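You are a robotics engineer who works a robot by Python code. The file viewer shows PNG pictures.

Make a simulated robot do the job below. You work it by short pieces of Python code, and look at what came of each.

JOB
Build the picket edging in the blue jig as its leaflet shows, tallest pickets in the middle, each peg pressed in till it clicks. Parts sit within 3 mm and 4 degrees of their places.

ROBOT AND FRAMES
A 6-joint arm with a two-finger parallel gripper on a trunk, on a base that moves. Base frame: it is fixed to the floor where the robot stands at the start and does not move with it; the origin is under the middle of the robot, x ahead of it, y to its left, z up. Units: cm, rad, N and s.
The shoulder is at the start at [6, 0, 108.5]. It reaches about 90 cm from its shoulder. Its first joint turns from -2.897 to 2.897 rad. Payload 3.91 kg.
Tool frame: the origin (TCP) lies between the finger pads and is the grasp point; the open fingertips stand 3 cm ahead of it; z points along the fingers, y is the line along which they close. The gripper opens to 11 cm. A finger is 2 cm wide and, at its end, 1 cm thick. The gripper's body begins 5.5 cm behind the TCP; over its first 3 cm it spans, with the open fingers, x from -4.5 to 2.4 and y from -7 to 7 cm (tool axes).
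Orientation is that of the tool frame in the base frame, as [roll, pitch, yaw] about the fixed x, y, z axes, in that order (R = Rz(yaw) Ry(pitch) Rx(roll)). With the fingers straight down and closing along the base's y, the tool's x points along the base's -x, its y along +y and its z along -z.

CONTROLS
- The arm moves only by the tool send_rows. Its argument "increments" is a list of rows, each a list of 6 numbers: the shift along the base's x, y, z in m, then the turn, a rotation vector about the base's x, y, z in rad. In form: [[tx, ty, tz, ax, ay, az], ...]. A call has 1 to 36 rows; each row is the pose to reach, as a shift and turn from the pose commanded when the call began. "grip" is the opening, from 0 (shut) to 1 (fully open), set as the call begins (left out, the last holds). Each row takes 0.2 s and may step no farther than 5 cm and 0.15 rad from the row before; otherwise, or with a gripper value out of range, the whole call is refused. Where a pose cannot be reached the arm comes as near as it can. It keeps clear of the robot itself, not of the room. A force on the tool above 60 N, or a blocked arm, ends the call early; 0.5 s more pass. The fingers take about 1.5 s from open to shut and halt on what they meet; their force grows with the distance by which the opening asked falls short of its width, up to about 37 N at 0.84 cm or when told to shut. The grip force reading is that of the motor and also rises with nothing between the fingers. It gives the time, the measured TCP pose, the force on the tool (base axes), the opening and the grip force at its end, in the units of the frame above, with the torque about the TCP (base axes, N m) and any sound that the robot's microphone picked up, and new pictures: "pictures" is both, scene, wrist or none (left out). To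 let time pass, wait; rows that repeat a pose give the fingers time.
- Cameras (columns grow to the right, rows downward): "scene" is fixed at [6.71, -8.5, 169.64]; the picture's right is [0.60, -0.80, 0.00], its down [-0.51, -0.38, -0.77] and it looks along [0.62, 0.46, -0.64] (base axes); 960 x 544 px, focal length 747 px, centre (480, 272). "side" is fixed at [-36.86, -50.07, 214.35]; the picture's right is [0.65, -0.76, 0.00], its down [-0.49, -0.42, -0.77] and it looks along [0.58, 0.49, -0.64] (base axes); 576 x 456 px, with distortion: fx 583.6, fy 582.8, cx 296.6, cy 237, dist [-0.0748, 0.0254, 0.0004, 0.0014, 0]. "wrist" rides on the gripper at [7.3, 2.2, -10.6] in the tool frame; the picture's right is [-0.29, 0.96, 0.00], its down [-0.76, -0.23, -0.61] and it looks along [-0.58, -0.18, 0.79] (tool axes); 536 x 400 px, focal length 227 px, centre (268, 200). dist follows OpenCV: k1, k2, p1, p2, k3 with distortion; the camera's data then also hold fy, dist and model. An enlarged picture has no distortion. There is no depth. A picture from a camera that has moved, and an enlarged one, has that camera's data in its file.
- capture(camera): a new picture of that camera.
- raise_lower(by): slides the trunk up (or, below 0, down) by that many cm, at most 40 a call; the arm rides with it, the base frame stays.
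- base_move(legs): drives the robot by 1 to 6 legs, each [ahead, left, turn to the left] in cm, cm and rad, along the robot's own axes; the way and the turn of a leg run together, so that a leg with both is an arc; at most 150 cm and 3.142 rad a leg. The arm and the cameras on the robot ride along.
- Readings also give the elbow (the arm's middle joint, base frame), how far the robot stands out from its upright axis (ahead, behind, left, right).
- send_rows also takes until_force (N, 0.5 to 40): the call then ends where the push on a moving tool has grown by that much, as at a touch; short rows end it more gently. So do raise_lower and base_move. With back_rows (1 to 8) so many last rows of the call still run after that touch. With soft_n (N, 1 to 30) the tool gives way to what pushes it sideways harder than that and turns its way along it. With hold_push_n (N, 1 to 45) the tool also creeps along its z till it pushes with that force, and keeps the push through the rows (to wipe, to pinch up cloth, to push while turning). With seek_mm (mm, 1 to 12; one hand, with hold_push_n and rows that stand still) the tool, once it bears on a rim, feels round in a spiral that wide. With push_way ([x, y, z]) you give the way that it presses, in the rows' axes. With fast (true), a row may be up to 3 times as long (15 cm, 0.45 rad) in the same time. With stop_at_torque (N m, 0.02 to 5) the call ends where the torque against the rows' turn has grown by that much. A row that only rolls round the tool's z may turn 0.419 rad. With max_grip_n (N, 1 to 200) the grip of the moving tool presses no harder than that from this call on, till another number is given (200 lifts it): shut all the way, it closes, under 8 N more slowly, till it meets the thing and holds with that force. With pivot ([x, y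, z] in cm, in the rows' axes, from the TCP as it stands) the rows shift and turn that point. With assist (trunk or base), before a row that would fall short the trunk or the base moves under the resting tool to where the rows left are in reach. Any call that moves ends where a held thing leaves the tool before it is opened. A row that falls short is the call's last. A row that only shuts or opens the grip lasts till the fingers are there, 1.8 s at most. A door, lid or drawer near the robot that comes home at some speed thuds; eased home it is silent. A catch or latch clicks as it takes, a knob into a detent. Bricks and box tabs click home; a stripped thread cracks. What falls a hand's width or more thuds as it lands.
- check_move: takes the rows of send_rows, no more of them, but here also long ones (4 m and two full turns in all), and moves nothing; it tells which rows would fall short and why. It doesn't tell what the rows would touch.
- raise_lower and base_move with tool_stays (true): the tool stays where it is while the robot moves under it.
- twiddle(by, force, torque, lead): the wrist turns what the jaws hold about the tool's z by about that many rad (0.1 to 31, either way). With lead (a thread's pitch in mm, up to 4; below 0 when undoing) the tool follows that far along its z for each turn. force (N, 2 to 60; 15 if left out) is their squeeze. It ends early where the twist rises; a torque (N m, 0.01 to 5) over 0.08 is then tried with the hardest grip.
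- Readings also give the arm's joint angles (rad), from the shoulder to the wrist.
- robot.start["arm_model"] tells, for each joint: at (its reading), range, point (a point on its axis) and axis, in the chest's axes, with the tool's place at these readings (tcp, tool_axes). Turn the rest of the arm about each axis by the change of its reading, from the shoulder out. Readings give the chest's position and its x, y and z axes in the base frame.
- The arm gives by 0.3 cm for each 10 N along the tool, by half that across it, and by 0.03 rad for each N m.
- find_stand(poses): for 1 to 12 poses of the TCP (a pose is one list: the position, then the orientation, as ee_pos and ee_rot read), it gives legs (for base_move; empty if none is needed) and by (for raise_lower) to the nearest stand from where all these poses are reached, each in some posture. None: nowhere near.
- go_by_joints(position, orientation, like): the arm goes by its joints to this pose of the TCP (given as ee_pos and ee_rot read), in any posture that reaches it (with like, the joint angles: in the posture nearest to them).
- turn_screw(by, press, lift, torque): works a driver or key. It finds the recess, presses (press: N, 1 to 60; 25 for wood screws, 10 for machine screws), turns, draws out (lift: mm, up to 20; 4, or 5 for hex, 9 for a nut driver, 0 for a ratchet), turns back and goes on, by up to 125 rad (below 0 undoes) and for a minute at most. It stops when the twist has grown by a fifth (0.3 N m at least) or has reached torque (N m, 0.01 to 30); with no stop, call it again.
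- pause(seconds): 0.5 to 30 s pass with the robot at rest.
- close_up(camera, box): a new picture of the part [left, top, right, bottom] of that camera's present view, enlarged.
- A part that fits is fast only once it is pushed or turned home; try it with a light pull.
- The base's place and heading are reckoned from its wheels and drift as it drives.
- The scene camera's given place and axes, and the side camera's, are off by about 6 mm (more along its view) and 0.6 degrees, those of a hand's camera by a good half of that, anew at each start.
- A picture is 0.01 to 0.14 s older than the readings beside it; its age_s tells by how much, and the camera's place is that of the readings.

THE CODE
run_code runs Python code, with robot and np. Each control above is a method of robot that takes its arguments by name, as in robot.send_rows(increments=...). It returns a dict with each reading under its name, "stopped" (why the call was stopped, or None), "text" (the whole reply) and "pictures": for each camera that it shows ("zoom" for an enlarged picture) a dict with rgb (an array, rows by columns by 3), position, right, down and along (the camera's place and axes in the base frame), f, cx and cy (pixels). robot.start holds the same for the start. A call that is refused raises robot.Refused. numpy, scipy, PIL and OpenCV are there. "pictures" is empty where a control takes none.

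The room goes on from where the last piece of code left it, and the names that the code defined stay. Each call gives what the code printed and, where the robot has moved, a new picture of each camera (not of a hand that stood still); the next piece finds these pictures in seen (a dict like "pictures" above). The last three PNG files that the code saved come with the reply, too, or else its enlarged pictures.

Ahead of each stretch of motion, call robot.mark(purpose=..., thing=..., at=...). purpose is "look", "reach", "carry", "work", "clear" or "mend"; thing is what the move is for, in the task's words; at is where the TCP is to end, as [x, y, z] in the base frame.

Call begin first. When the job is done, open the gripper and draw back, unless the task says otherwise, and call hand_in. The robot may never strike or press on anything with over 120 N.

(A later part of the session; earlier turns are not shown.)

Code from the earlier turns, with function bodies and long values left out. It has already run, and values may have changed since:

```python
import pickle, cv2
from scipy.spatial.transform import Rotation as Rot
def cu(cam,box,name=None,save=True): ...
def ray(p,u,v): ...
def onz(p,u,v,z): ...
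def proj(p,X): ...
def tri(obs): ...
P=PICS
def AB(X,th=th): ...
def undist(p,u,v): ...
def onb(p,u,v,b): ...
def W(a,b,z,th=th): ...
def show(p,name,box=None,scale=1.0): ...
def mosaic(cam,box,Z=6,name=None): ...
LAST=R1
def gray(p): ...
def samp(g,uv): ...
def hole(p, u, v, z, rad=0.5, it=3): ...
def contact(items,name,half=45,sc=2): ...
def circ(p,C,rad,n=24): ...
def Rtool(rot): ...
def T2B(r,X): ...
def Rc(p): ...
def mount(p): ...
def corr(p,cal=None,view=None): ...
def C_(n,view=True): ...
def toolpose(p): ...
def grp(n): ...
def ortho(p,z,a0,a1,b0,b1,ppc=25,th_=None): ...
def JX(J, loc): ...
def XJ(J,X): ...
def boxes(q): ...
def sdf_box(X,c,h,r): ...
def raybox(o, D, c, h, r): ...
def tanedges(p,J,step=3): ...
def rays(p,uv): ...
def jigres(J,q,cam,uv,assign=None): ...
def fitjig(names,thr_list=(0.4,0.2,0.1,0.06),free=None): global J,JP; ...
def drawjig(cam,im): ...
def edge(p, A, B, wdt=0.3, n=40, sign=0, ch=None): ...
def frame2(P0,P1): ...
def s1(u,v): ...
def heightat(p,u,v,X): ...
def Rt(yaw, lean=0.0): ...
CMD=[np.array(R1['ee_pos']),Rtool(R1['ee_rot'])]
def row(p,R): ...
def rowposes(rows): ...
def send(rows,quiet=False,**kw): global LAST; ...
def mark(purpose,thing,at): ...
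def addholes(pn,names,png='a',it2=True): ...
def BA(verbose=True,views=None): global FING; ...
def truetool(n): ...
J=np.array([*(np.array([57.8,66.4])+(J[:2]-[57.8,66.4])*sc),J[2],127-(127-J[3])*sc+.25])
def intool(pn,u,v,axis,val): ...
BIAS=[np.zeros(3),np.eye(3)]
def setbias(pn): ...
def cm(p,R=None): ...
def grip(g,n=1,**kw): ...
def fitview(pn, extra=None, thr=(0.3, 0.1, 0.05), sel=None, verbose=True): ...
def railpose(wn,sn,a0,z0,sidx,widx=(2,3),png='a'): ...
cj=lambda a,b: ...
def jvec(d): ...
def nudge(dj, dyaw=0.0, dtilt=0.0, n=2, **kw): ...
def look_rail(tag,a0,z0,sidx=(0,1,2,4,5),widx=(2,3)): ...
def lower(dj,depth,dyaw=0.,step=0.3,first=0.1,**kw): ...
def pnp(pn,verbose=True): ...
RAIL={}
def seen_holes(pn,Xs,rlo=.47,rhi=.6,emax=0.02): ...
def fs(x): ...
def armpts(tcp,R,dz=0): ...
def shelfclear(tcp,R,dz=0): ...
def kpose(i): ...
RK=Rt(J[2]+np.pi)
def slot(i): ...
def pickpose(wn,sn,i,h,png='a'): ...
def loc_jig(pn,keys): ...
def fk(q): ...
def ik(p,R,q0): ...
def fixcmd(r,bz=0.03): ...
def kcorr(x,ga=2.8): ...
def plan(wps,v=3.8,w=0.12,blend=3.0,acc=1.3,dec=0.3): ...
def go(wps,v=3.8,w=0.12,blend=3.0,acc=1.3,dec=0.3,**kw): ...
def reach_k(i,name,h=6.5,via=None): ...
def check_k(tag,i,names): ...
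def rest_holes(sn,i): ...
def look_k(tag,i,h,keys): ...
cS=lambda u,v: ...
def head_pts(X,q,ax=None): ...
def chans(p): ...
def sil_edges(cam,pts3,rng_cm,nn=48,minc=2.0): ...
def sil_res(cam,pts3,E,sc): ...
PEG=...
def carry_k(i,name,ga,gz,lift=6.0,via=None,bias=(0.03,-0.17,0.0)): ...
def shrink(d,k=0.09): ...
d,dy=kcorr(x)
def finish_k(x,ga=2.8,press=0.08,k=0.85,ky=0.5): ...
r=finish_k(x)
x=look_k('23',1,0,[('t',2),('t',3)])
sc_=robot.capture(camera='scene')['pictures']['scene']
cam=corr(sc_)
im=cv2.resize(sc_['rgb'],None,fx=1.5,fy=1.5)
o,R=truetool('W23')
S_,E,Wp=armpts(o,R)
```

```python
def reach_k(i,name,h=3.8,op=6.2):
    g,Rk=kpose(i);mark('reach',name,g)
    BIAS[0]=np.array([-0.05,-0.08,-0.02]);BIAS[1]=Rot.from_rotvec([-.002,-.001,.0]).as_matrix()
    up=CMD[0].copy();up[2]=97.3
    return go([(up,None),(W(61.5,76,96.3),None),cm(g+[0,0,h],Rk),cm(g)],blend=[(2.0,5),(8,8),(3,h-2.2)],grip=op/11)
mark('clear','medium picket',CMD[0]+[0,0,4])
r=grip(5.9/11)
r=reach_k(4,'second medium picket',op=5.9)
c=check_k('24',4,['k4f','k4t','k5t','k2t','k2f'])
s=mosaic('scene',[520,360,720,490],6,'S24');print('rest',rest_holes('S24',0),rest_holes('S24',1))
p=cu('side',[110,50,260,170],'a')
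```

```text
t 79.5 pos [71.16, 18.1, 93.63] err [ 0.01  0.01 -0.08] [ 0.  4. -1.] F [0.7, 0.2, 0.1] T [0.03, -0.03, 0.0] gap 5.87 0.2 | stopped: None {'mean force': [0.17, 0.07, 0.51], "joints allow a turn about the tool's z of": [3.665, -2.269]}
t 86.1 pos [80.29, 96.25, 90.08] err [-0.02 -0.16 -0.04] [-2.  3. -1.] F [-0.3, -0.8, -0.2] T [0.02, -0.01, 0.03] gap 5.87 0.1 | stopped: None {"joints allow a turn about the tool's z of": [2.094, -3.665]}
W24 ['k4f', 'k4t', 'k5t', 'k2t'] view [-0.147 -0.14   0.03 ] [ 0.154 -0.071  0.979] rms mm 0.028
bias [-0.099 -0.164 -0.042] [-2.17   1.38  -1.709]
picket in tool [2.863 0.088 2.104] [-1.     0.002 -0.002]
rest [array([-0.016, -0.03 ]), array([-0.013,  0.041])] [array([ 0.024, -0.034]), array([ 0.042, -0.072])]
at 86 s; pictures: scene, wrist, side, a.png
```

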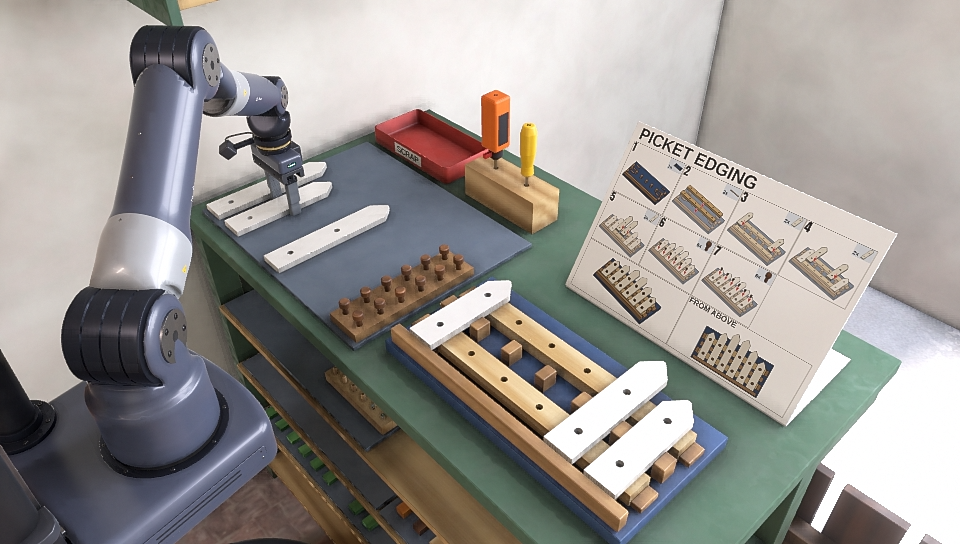

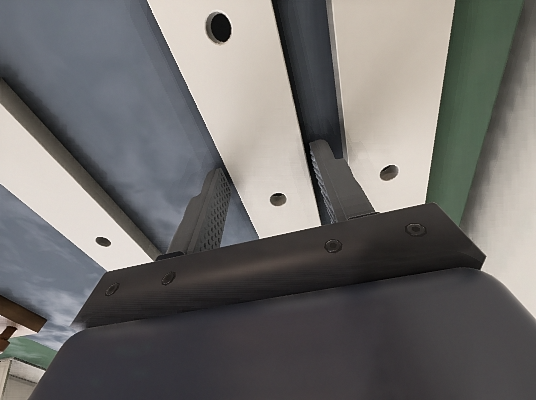

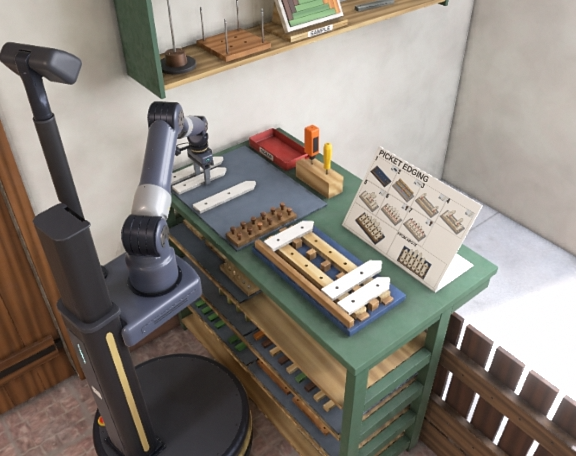

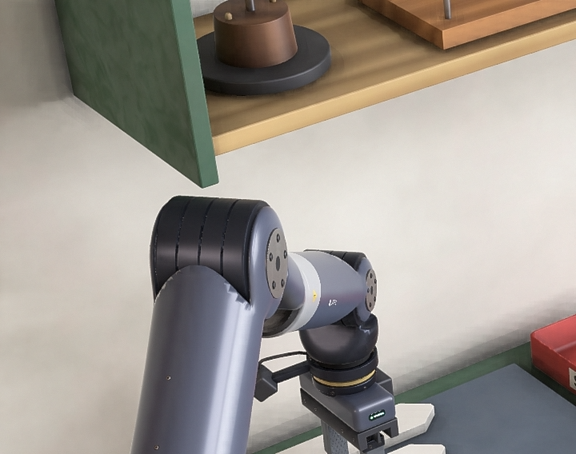

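```python
def carry_k(i,name,ga,gz,bias=(0.0,-0.17,0.0),low=True):
    tg=slot(i)+jvec([ga,0,gz]);mark('carry',name,tg)
    BIAS[0]=np.array(bias);BIAS[1]=Rot.from_rotvec([-.001,0,-.002]).as_matrix()
    wps=[(CMD[0]+[0,0,3.2],None),(W(62.5,79,96.6),None),cm(tg+[0,0,4.4],RK),cm(tg+[0,0,0.95])]
    return go(wps,blend=[(1.4,3.0),(7,7),(4.0,1.7)])
r=grip(0.0);assert 4.7<r['finger_gap']<5.2
r=carry_k(4,'second medium picket',c[0],c[2])
x=look_k('25',4,0.95,[('f',2),('f',3),('t',2),('t',1)])
```

```text
t 87.5 pos [80.29, 96.21, 90.09] err [-0.02 -0.2  -0.03] [ 1.  2. -1.] F [0.4, -1.1, -0.1] T [0.04, 0.09, -0.01] gap 4.9 37.0 | stopped: None {'mean force': [0.03, 0.15, 0.23], "joints allow a turn about the tool's z of": [2.094, -3.665]}
t 93.1 pos [74.83, 38.71, 94.82] err [-0.   -0.11  0.03] [ 2.  1. -4.] F [-0.4, 1.2, -0.9] T [0.01, 0.01, 0.02] gap 4.9 37.2 | stopped: None {"joints allow a turn about the tool's z of": [3.316, -2.618]}
rail holes 3
W25 view [-0.079 -0.114  0.112] [ 2.355  2.556 -0.467] n 637 [0, 0, 66, 164, 149, 0, 82, 60, 0, 0, 0, 0, 0, 0, 0, 116] med 0.0036
bias [-0.026 -0.22   0.067] [ 4.133  1.512 -5.212]
skip S25 5 0.7130887413975424 0.018639965467832142
picket off a,b,h [-0.05  -0.048  0.983] yaw,pitch mrad [-4.486  4.837] rms 0.0087 n 3
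at 93 s; pictures: scene, wrist, side, a.png
```

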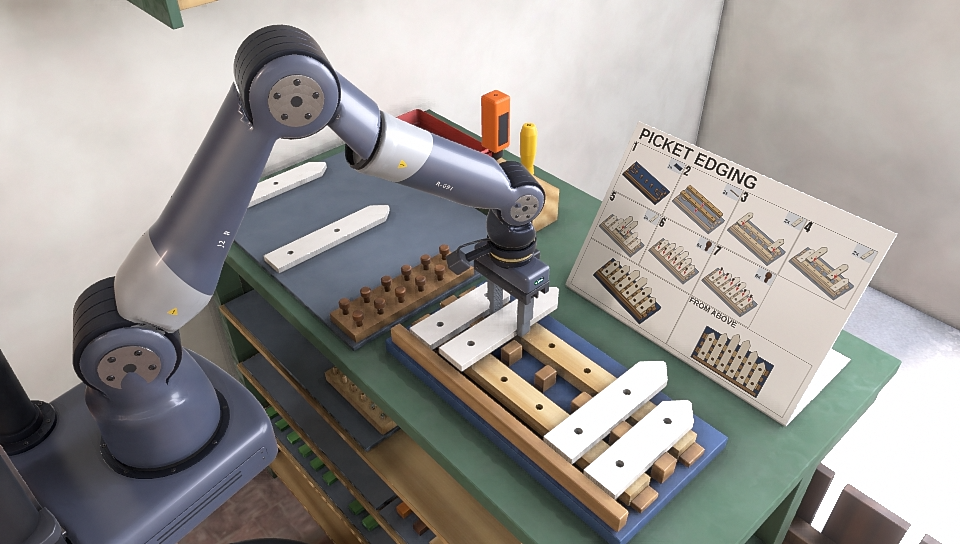

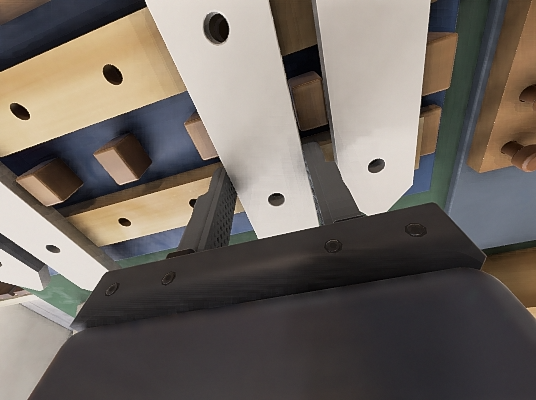

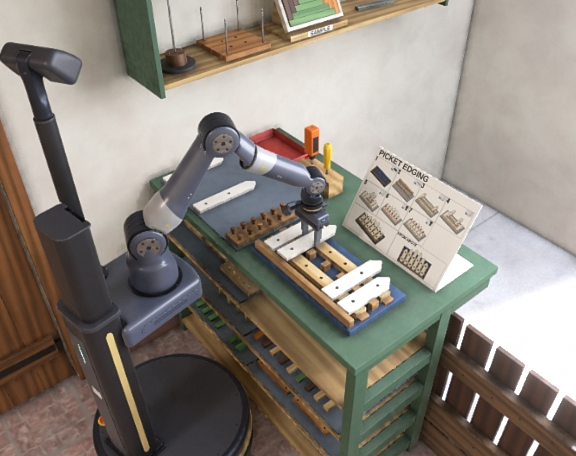

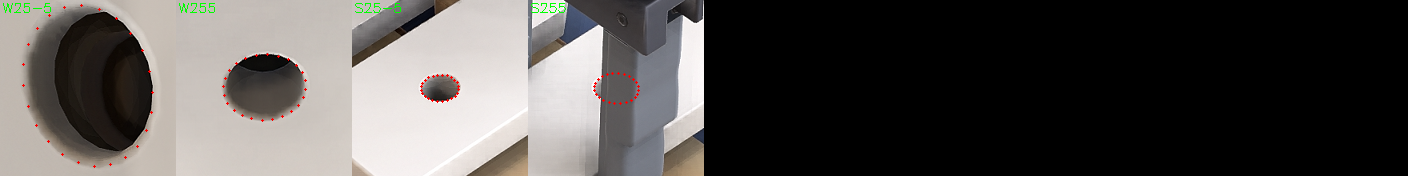

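```python
r=lower([0.04,0.025],x[2]+0.04,dyaw=0.002,until_force=4,step=0.25,first=0.03);fixcmd(r)
x=look_k('26',4,0,[('f',2),('f',3),('t',2),('t',1)])
```

```text
t 94.4 pos [74.94, 38.84, 93.86] err [0.06 0.   0.09] [1. 4. 3.] F [-0.4, -0.2, -0.7] T [-0.02, 0.01, 0.0] gap 4.9 36.9 | stopped: None {"joints allow a turn about the tool's z of": [3.316, -2.618]}
rail holes 2
W26 view [-0.097 -0.068  0.205] [1.886 0.109 0.156] n 660 [0, 0, 92, 201, 160, 9, 96, 42, 0, 0, 0, 0, 0, 0, 0, 60] med 0.0034
bias [-0.054 -0.158  0.109] [4.623 2.078 1.144]
skip S26 5 0.7225701831033414 0.021671022618830915
picket off a,b,h [-0.05   0.009  0.005] yaw,pitch mrad [3.586 3.714] rms 0.0093 n 3
at 94 s; pictures: scene, wrist, side, a.png
```

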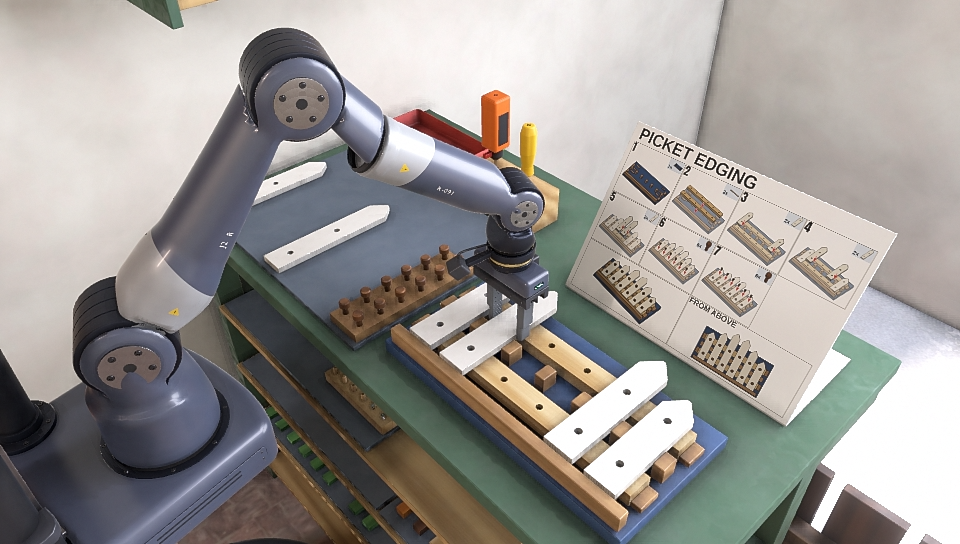

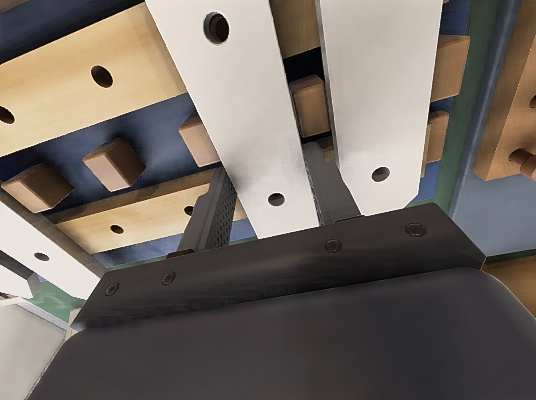

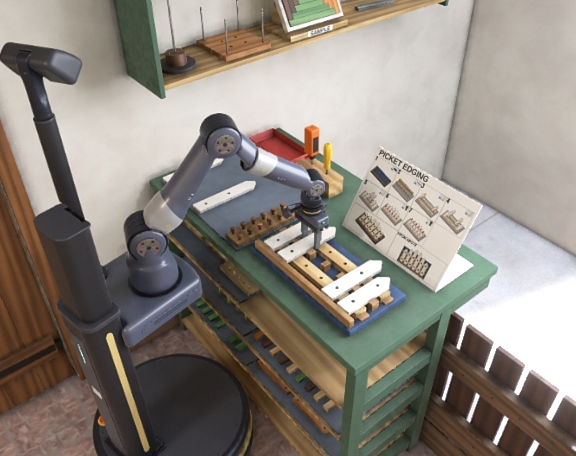

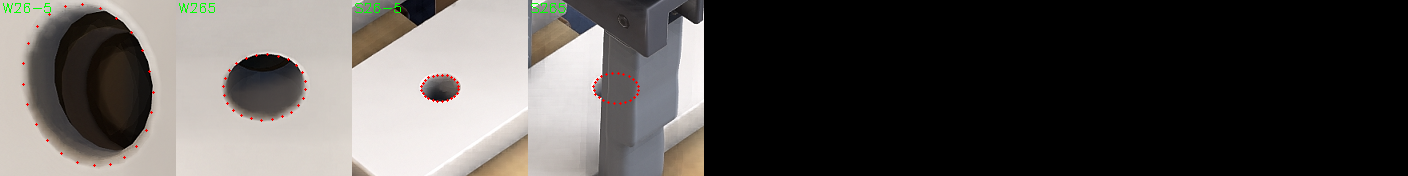

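```python
GA=3.2
mark('clear','second medium picket',CMD[0]+[0,0,4])
r=grip(5.9/11)
r=reach_k(2,'tall picket',op=5.9,h=4.5)
c=check_k('27',2,['k2f','k2t','k5t'])
s=mosaic('scene',[400,275,560,375],6,'S27');print('rest',rest_holes('S27',4),rest_holes('S27',5))
assert abs(c[1])<0.3 and 1.95<c[2]<2.3
r=grip(0.0);assert 4.7<r['finger_gap']<5.2
r=carry_k(2,'tall picket',c[0],c[2],bias=(-0.03,-0.14,0.0))
x=look_k('28',2,0.95,[('t',3),('f',3)])
```

```text
t 95.0 pos [74.86, 38.73, 93.8] err [-0.02 -0.11  0.03] [1. 4. 3.] F [-0.1, 0.2, -0.5] T [0.01, -0.04, -0.02] gap 5.87 0.0 | stopped: None {'mean force': [0.11, 0.01, 0.22], "joints allow a turn about the tool's z of": [3.316, -2.618]}
t 99.9 pos [77.76, 81.75, 90.26] err [-0.1  -0.06  0.15] [-2. -2. -1.] F [-0.4, 0.6, -0.4] T [0.0, -0.02, -0.03] gap 5.87 0.1 | stopped: None {"joints allow a turn about the tool's z of": [2.443, -3.491]}
W27 ['k2f', 'k2t'] view [ 0.043 -0.091 -0.094] [-0.147 -0.095 -0.443] rms mm 0.014
bias [-0.118 -0.174  0.062] [-0.458 -3.58  -2.235]
picket in tool [3.156 0.094 2.196] [-1.     0.002  0.002]
rest [array([-0.132, -0.025]), array([-0.06 ,  0.018])] [array([-0.115,  0.037]), array([-0.028,  0.04 ])]
t 100.9 pos [77.82, 81.69, 90.29] err [-0.04 -0.12  0.18] [-3. -3.  0.] F [-0.4, 0.9, -0.1] T [0.05, -0.01, -0.02] gap 4.92 36.6 | stopped: None {'mean force': [-0.03, -0.24, -0.25], "joints allow a turn about the tool's z of": [2.443, -3.491]}
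t 106.5 pos [72.64, 24.89, 95.0] err [ 0.04 -0.09  0.12] [-0. -0. -3.] F [0.5, -0.8, -0.4] T [-0.01, -0.02, 0.0] gap 4.92 36.8 | stopped: None {"joints allow a turn about the tool's z of": [3.491, -2.443]}
rail holes 1
W28 view [-0.035 -0.133  0.047] [0.858 0.695 0.777] n 261 [0, 0, 29, 92, 121, 0, 0, 0, 0, 0, 0, 0, 0, 15, 0, 0, 0, 0, 0, 4] med 0.0042
bias [-0.028 -0.222 -0.048] [-0.593 -0.246 -5.638]
picket off a,b,h [ 0.02  -0.093  0.861] yaw,pitch mrad [-2.224 -1.929] rms 0.0029 n 4
at 107 s; pictures: scene, wrist, side, a.png
```

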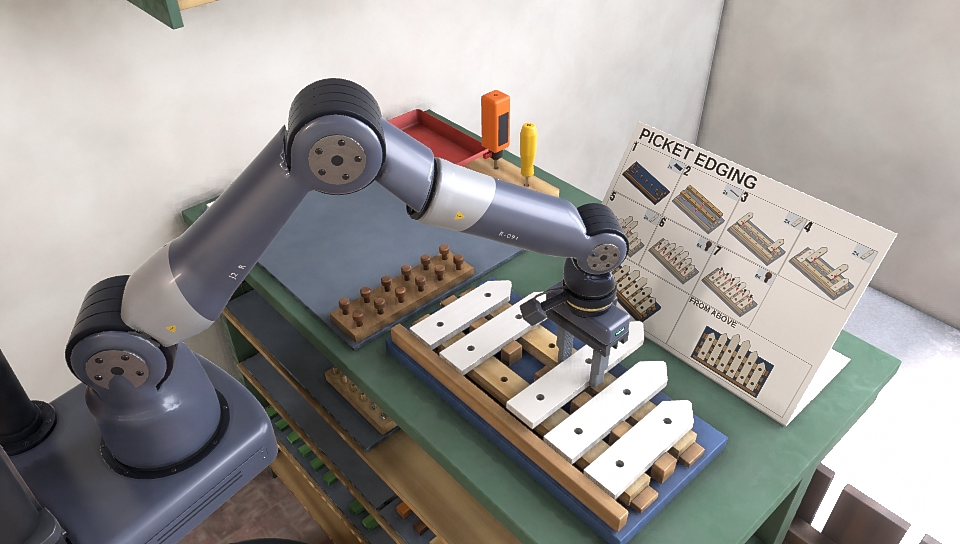

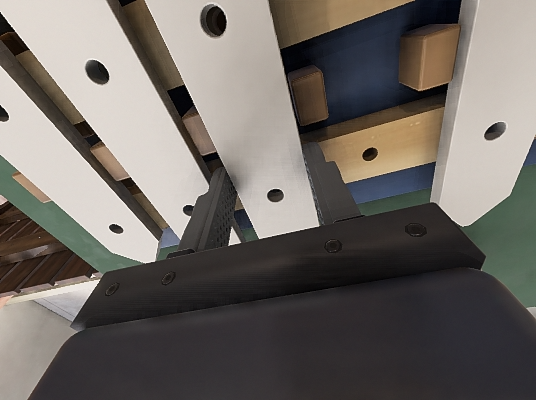

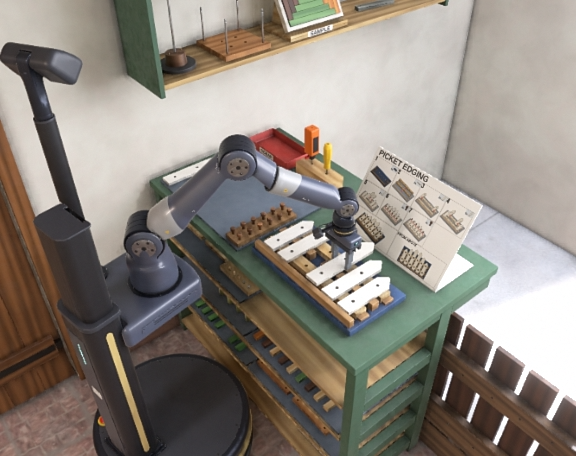

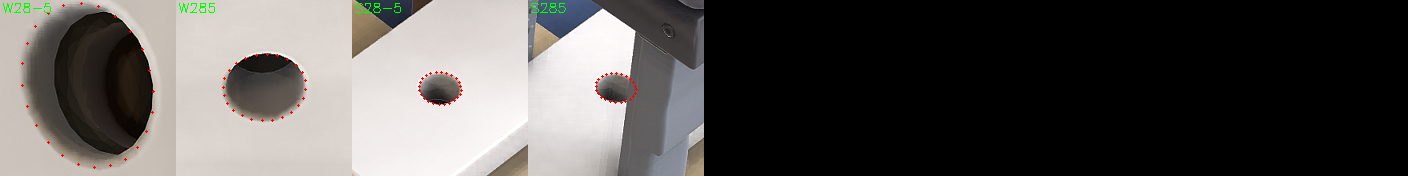

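```python
r=lower([0.09,0.03],x[2]+0.12,dyaw=0.0,until_force=4,step=0.25,first=0.03);fixcmd(r)
x=look_k('29',2,0,[('t',3),('f',3)])
```

```text
t 107.9 pos [72.85, 24.93, 94.05] err [ 0.15 -0.06  0.15] [-0. -0. -3.] F [0.6, 0.3, -0.1] T [0.0, -0.01, -0.01] gap 4.92 37.4 | stopped: None {"joints allow a turn about the tool's z of": [3.491, -2.443]}
rail holes 1
W29 view [-0.062 -0.109  0.115] [-0.205  1.554 -0.328] n 325 [0, 0, 40, 166, 105, 0, 0, 0, 0, 0, 0, 0, 0, 14] med 0.0038
bias [-0.047 -0.194  0.059] [-0.039  0.061 -5.125]
picket off a,b,h [ 0.081 -0.04  -0.025] yaw,pitch mrad [-2.544 -0.788] rms 0.0082 n 4
at 108 s; pictures: scene, wrist, side, a.png
```

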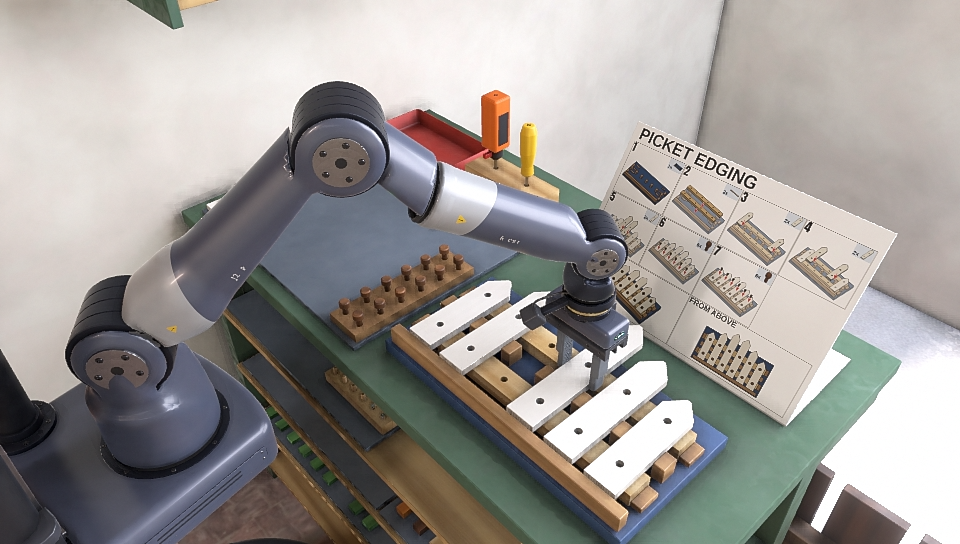

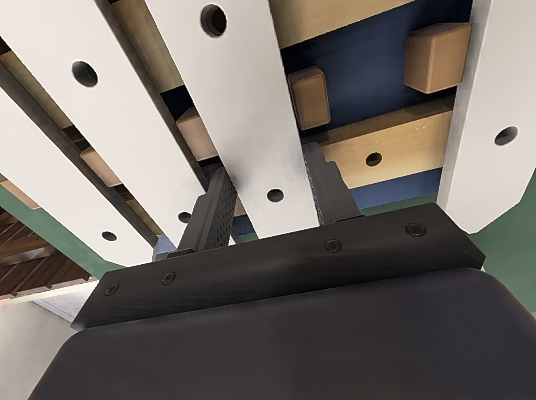

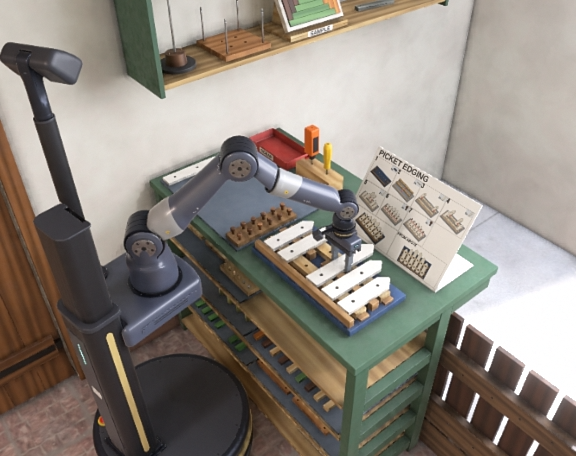

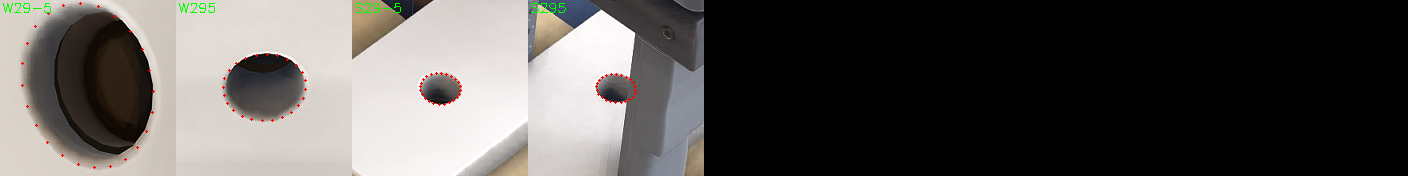

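```python
mark('clear','tall picket',CMD[0]+[0,0,4])
r=grip(5.9/11)
r=reach_k(5,'second tall picket',op=5.9,h=3.6)
c=check_k('30',5,['k5f','k5t'])
s=mosaic('scene',[490,330,650,420],6,'S30');print('rest',rest_holes('S30',2))
p=cu('side',[110,50,260,170],'a')
```

```text
t 108.5 pos [72.73, 24.92, 93.97] err [ 0.03 -0.07  0.07] [2. 1. 2.] F [0.0, -0.3, 0.1] T [-0.01, 0.01, -0.04] gap 5.9 0.1 | stopped: None {'mean force': [-0.01, 0.16, -0.18], "joints allow a turn about the tool's z of": [3.491, -2.443]}
t 115.0 pos [81.94, 103.54, 89.99] err [-0.04 -0.08 -0.12] [-1. -0.  7.] F [-0.2, -1.0, 0.5] T [-0.04, -0.02, -0.02] gap 5.9 0.0 | stopped: None {"joints allow a turn about the tool's z of": [2.094, -3.84]}
W30 ['k5f', 'k5t'] view [-0.072  0.002  0.01 ] [-0.031 -0.078 -1.279] rms mm 0.015
bias [-0.14  -0.123 -0.173] [-1.225 -0.192  2.348]
picket in tool [3.117 0.065 1.97 ] [-1.    -0.002 -0.001]
rest [array([ 0.017, -0.053]), array([ 0.054, -0.055])]
at 115 s; pictures: scene, wrist, side, a.png
```

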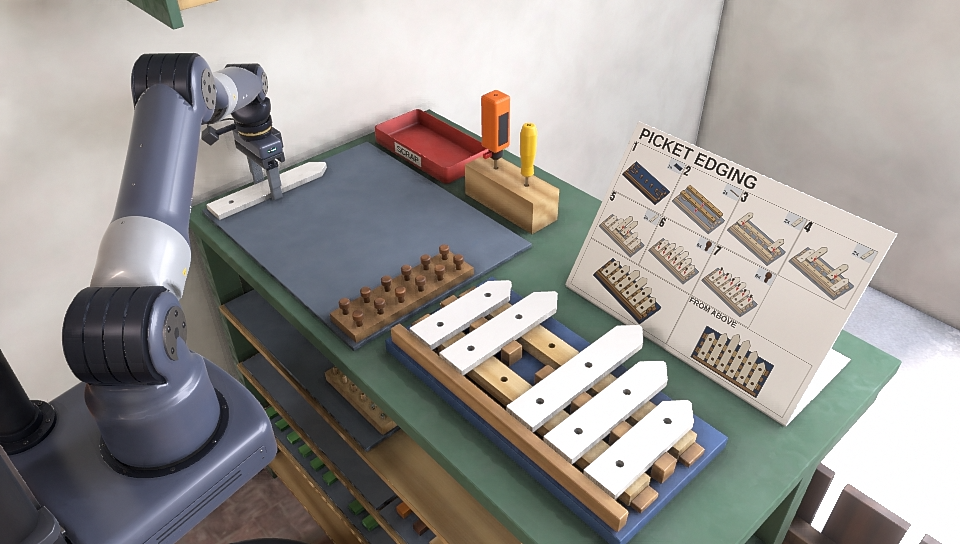

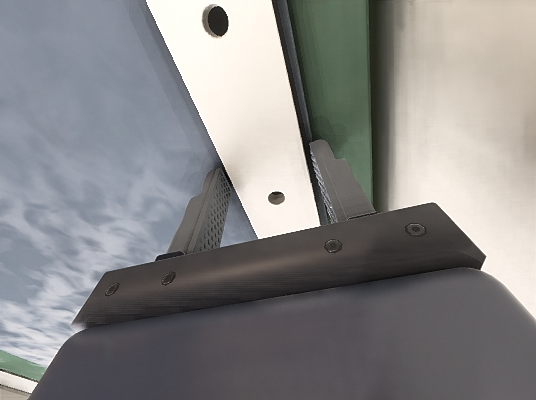

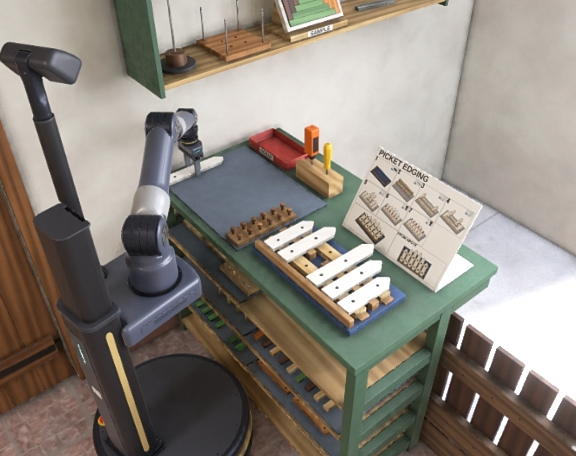

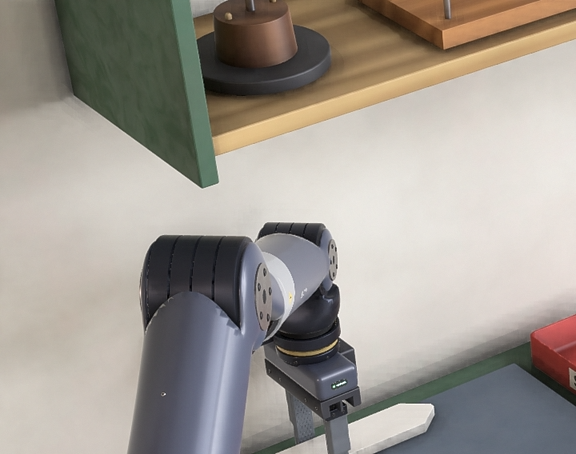

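```python
PH={}
def set_rest(sn,ii):
    for i in ii:
        for k,d in zip('ft',rest_holes(sn,i)): PH[k,i]=RAIL[k,i]+[0,0,1.2]+jvec([d[0],d[1],0])
s=mosaic('scene',[400,270,720,500],6,'S30');set_rest('S30',(0,1,2,4,5))
def loc_jig(pn,keys=None):
    ex=seen_holes(pn,[RAIL[k] for k in keys or []])+seen_holes(pn,[X for X in PH.values()],0.52,0.64,0.015)
    print('holes',len(ex));fitview(pn,extra=ex,thr=(0.25,0.08,0.04));setbias(pn)
r=grip(0.0);assert 4.7<r['finger_gap']<5.2
def carry_k(i,name,ga,gz,bias=(0.0,-0.17,0.0),lift=2.6):
    tg=slot(i)+jvec([ga,0,gz]);mark('carry',name,tg)
    BIAS[0]=np.array(bias);BIAS[1]=Rot.from_rotvec([.001,0,-.002]).as_matrix()
    wps=[(CMD[0]+[0,0,lift],None),(W(62.5,79,96.6),None),cm(tg+[0,0,4.6],RK),cm(tg+[0,0,0.98])]
    return go(wps,blend=[(1.4,3.0),(7,7),(4.0,1.7)])
r=carry_k(3,'second tall picket',c[0],c[2],bias=(-0.04,-0.22,0.0))
x=look_k('31',3,0.95,[])
```

```text
t 116.2 pos [82.05, 103.52, 90.07] err [ 0.07 -0.1  -0.04] [-3. -2. -2.] F [0.4, -0.2, -0.2] T [0.04, -0.13, 0.0] gap 4.9 36.7 | stopped: None {'mean force': [0.06, -0.3, 0.54], "joints allow a turn about the tool's z of": [2.094, -3.84]}
t 122.5 pos [73.91, 31.79, 94.77] err [ 0.06 -0.15  0.08] [-1. -3.  3.] F [0.5, 0.5, 0.5] T [0.03, 0.02, -0.01] gap 4.9 37.7 | stopped: None {"joints allow a turn about the tool's z of": [3.491, -2.443]}
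holes 5
W31 view [-0.227 -0.191  0.059] [1.636 2.366 2.458] n 93 [0, 0, 22, 30, 24, 0, 0, 0, 0, 0, 0, 0, 0, 6, 0, 0, 0, 0, 0, 11] med 0.0073
bias [-0.056 -0.345  0.051] [ 0.305 -2.232  2.105]
skip S31 -5 0.6830552509260217 0.016697701208444438
skip S31 5 0.6162586258224075 0.020813995658096274
picket off a,b,h [-0.008 -0.173  0.519] yaw,pitch mrad [ 7.085 -0.   ] rms 0.0 n 2
at 123 s; pictures: scene, wrist, side, a.png
```

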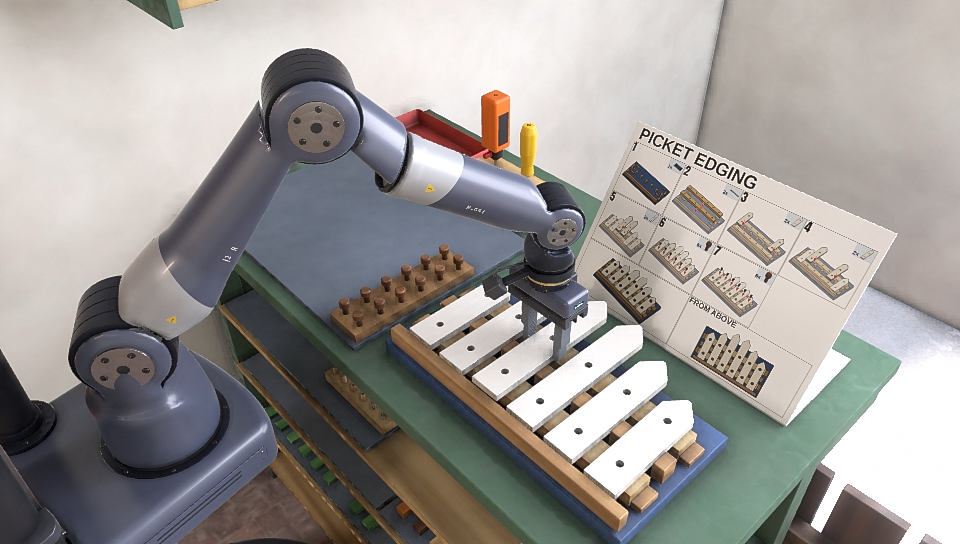

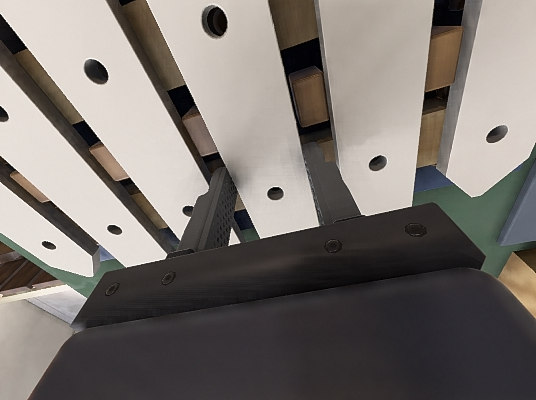

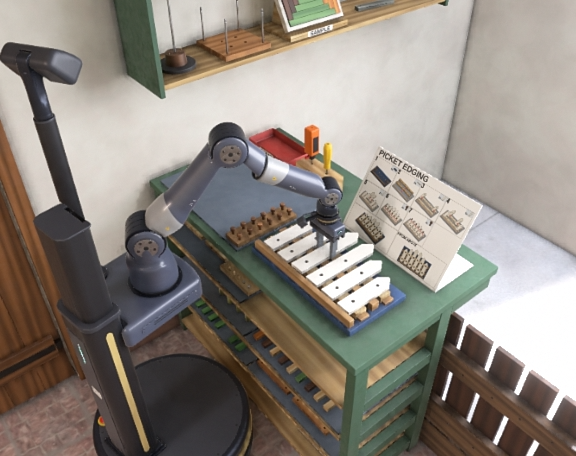

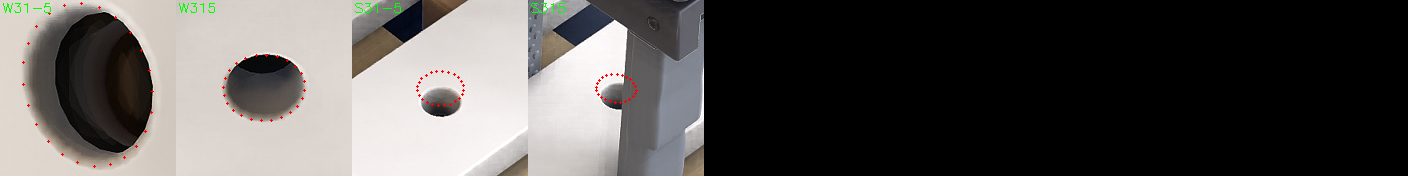

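```python
x=pickpose('W31','S31',3,0.65)
s=mosaic('scene',[460,295,620,410],6,'S31b');show(s,'b')
show(P['W31'],'c',scale=0.45)
print(LAST['contact_force'],LAST['torque'])
```

```text
picket off a,b,h [-0.014 -0.155  0.559] yaw,pitch mrad [ 5.441 -8.802] rms 0.0108 n 4
[0.5, 0.5, 0.5] [0.03, 0.02, -0.01]
at 123 s; pictures: a.png, b.png, c.png
```

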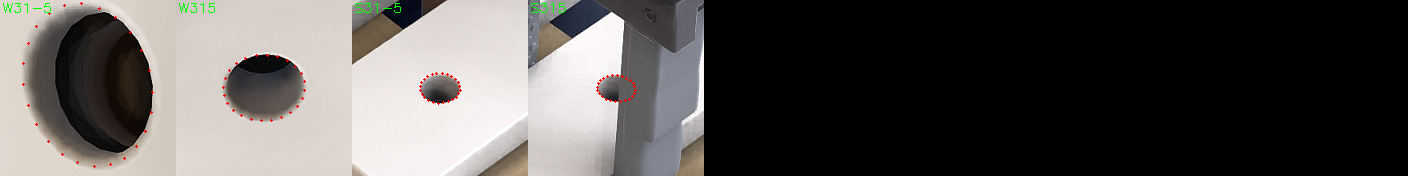

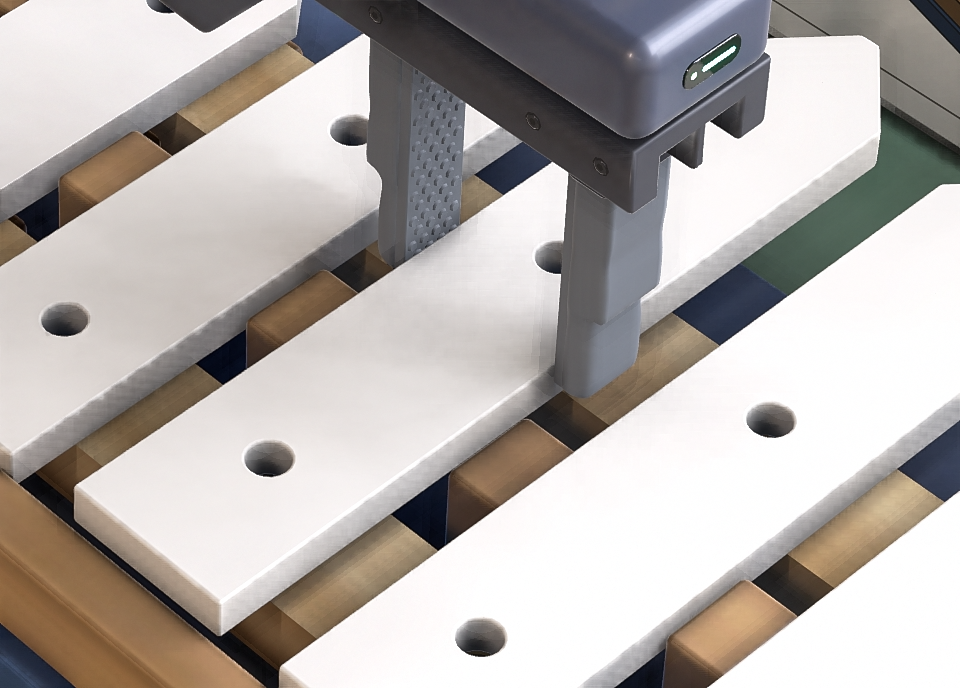

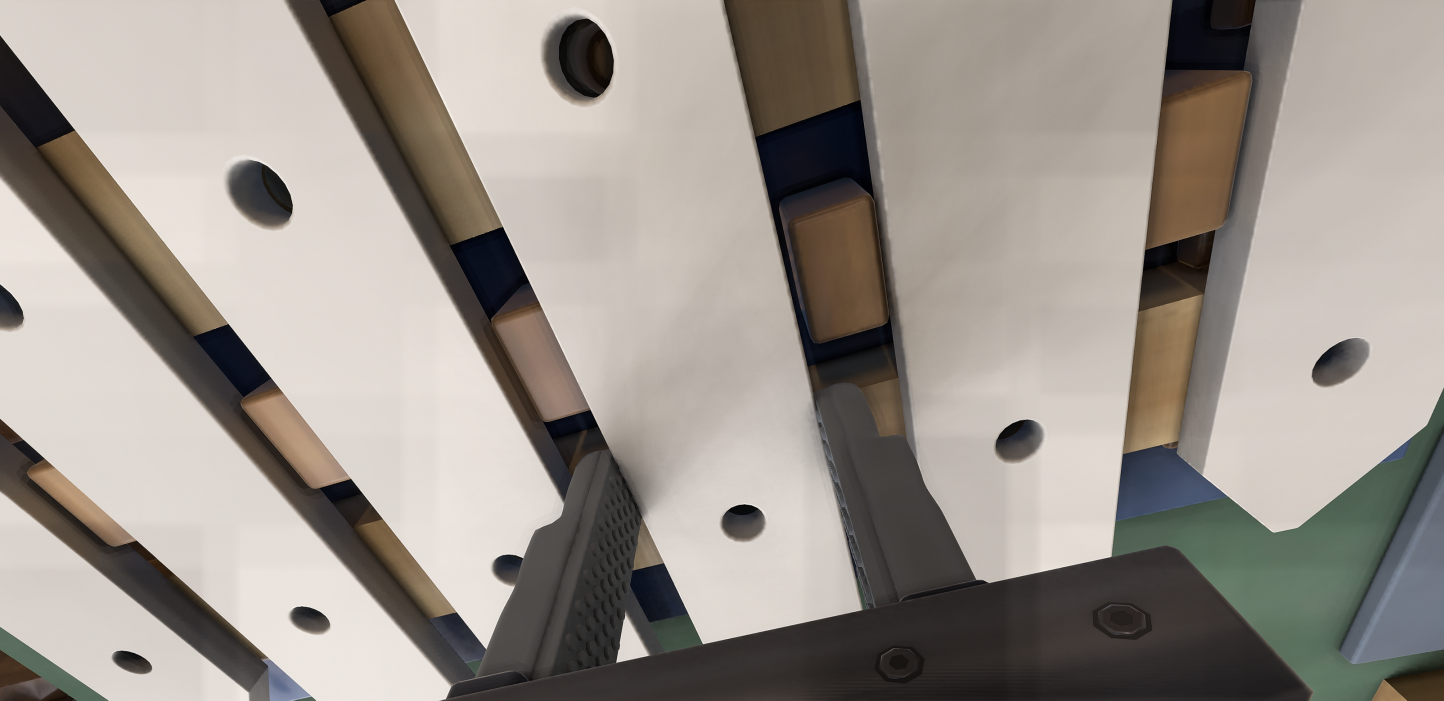

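```python
r=lower([0.03,0.11],x[2]+0.1,dyaw=-0.003,until_force=4,step=0.2,first=-0.03);fixcmd(r)
x=look_k('32',3,0,[])
```

```text
t 124.3 pos [73.88, 31.97, 94.28] err [-0.02 -0.08  0.25] [-1. -3.  6.] F [-0.9, -0.4, -0.5] T [-0.02, 0.01, 0.02] gap 4.9 36.9 | stopped: stopped in row 5: the force on the tool changed by as much as was asked; the commanded pose now lies on the row's line, as far along as the tool got {"joints allow a turn about the tool's z of": [3.491, -2.443], 'stopped in row 5': "the force on the tool changed by as much as was asked; the commanded pose now lies on the row's line, as far along as the tool got"}
holes 6
W32 view [-0.129 -0.151  0.144] [0.594 0.487 0.199] n 83 [0, 0, 21, 40, 5, 0, 0, 0, 0, 0, 0, 0, 0, 5, 0, 0, 0, 0, 0, 12] med 0.007
bias [-0.013 -0.183 -0.017] [-0.953 -1.261  3.904]
picket off a,b,h [0.028 0.115 0.03 ] yaw,pitch mrad [ 6.455 -7.104] rms 0.0135 n 4
at 124 s; pictures: scene, wrist, side, a.png
```

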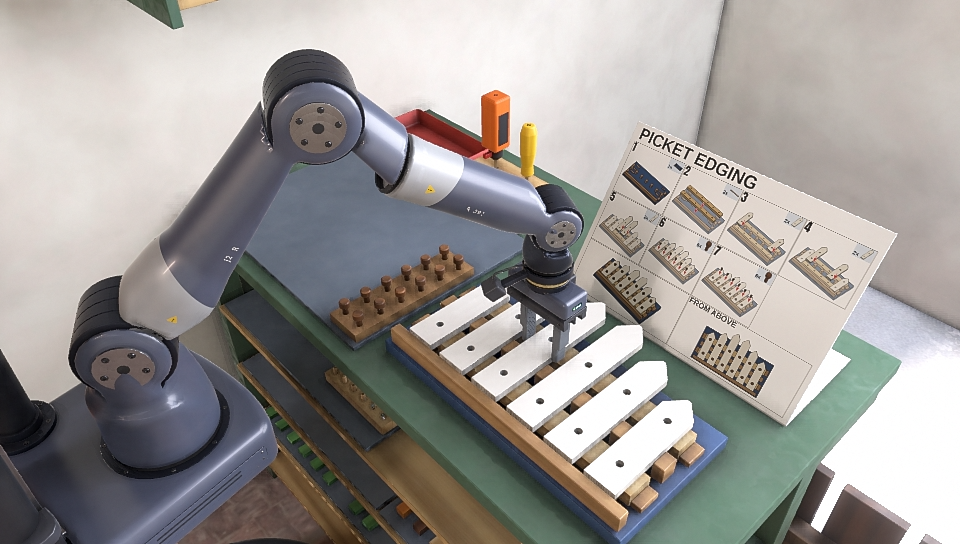

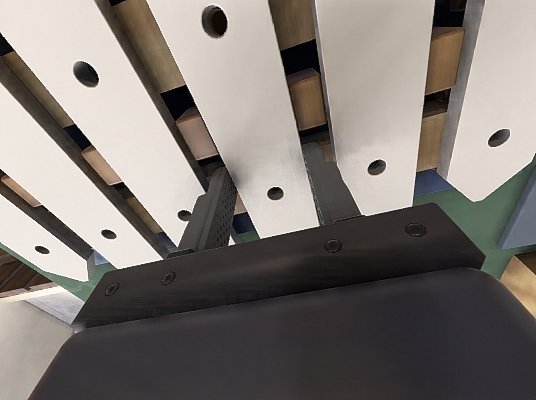

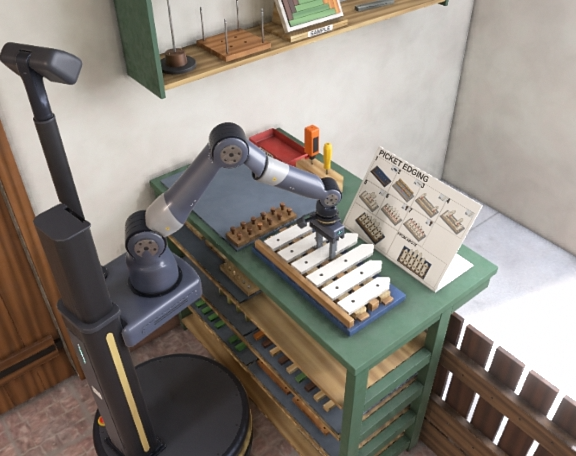

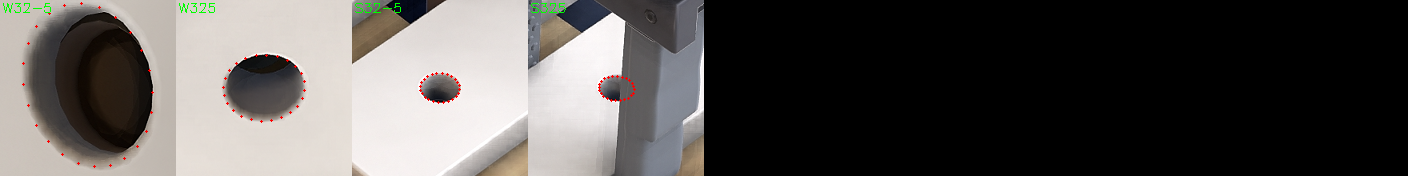

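```python
r=nudge([-0.01,-0.05,0.0],dyaw=-0.003,n=1)
x=look_k('33',3,0,[])
```

```text
t 125.0 pos [73.94, 31.95, 94.33] err [ 0.06 -0.05  0.08] [-1. -1.  1.] F [0.1, 0.2, -0.5] T [0.01, -0.03, 0.0] gap 4.9 37.1 | stopped: None {"joints allow a turn about the tool's z of": [3.491, -2.443]}
holes 6
W33 view [ 0.012 -0.049  0.032] [ 0.149  1.634 -0.258] n 96 [0, 0, 22, 38, 13, 4, 0, 0, 0, 0, 0, 0, 0, 5, 0, 0, 0, 0, 0, 14] med 0.0082
bias [-0.009 -0.231 -0.013] [-0.589 -1.375 -1.834]
picket off a,b,h [0.038 0.044 0.046] yaw,pitch mrad [-3.457 -9.849] rms 0.0073 n 4
at 125 s; pictures: scene, wrist, side, a.png
```

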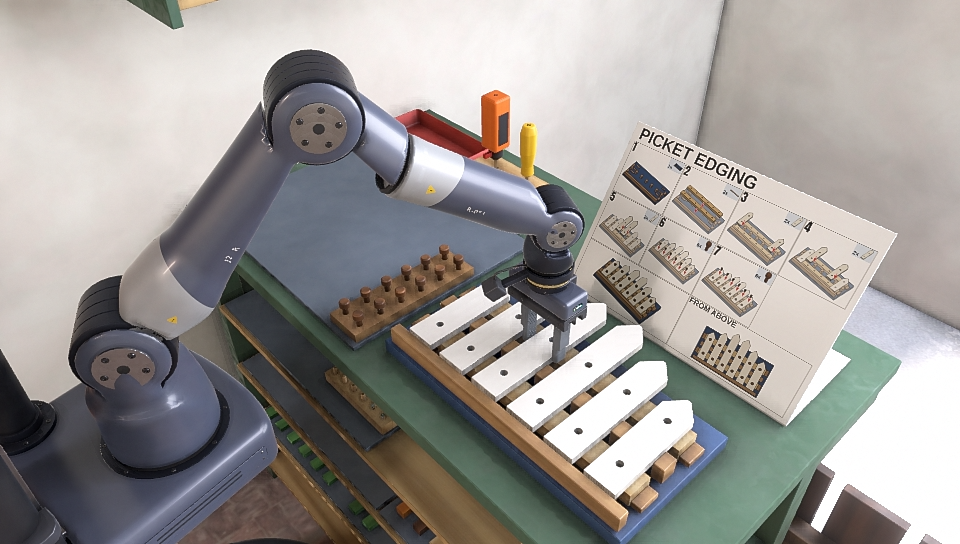

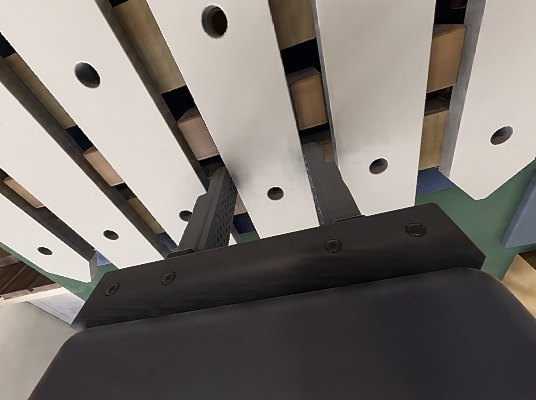

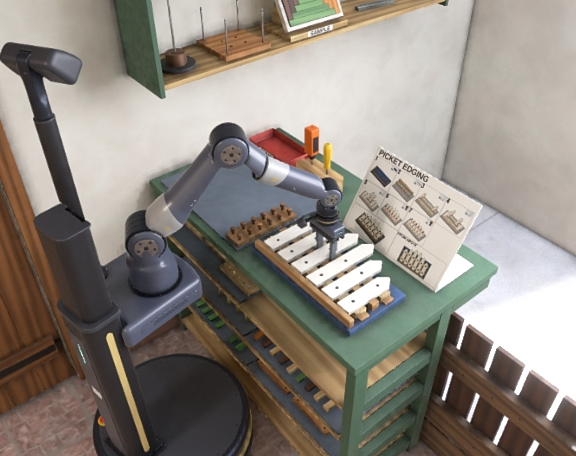

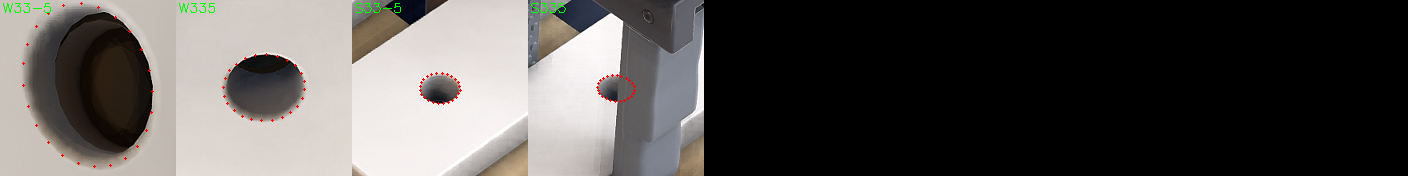

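```python
mark('clear','second tall picket',CMD[0]+[0,0,3])
r=grip(5.7/11)
PZ=2.1
def peg_grasp(k): return PEG[k]+[0,0,PZ]
g=peg_grasp(('R',0));mark('reach','peg',g)
BIAS[0]=np.array([-0.06,-0.11,0.0]);BIAS[1]=Rot.from_rotvec([-.001,-.001,-.001]).as_matrix()
up=CMD[0].copy();up[2]=97.6
r=go([(up,None),cm([g[0],g[1],97.4],RK),cm(g+[0,0,2.6])],blend=[(1.8,4),(3,1.0)])
w=mosaic('wrist',[0,0,536,275],6,'W34');s=mosaic('scene',[400,270,720,500],6,'S34')
set_rest('S34',range(6))
for i in range(6): print(i,[(XJ(J,PH[k,i])-XJ(J,RAIL[k,i]))[:2] for k in 'ft'])
show(w,'a',scale=0.45);show(s,'b',scale=0.7)
```

```text
t 125.5 pos [73.88, 31.91, 94.15] err [ 0.   -0.09 -0.1 ] [-1. -1.  1.] F [0.0, 0.2, -0.2] T [0.01, -0.04, 0.02] gap 5.73 0.0 | stopped: None {'mean force': [0.11, 0.12, -0.37], "joints allow a turn about the tool's z of": [3.491, -2.443]}
t 129.0 pos [63.52, 59.75, 95.66] err [ 0.21 -0.02  0.03] [-2.  3.  4.] F [0.7, -1.1, -0.3] T [-0.01, -0.02, 0.01] gap 5.73 0.1 | stopped: None {"joints allow a turn about the tool's z of": [2.967, -2.967]}
0 [array([-0.015, -0.031]), array([-0.015,  0.043])]
1 [array([ 0.02 , -0.038]), array([ 0.045, -0.072])]
2 [array([ 0.013, -0.055]), array([ 0.05 , -0.055])]
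3 [array([-0.075,  0.035]), array([-0.023, -0.007])]
4 [array([-0.137, -0.026]), array([-0.06 ,  0.019])]
5 [array([-0.113,  0.037]), array([-0.028,  0.038])]
at 129 s; pictures: scene, wrist, side, a.png, b.png
```

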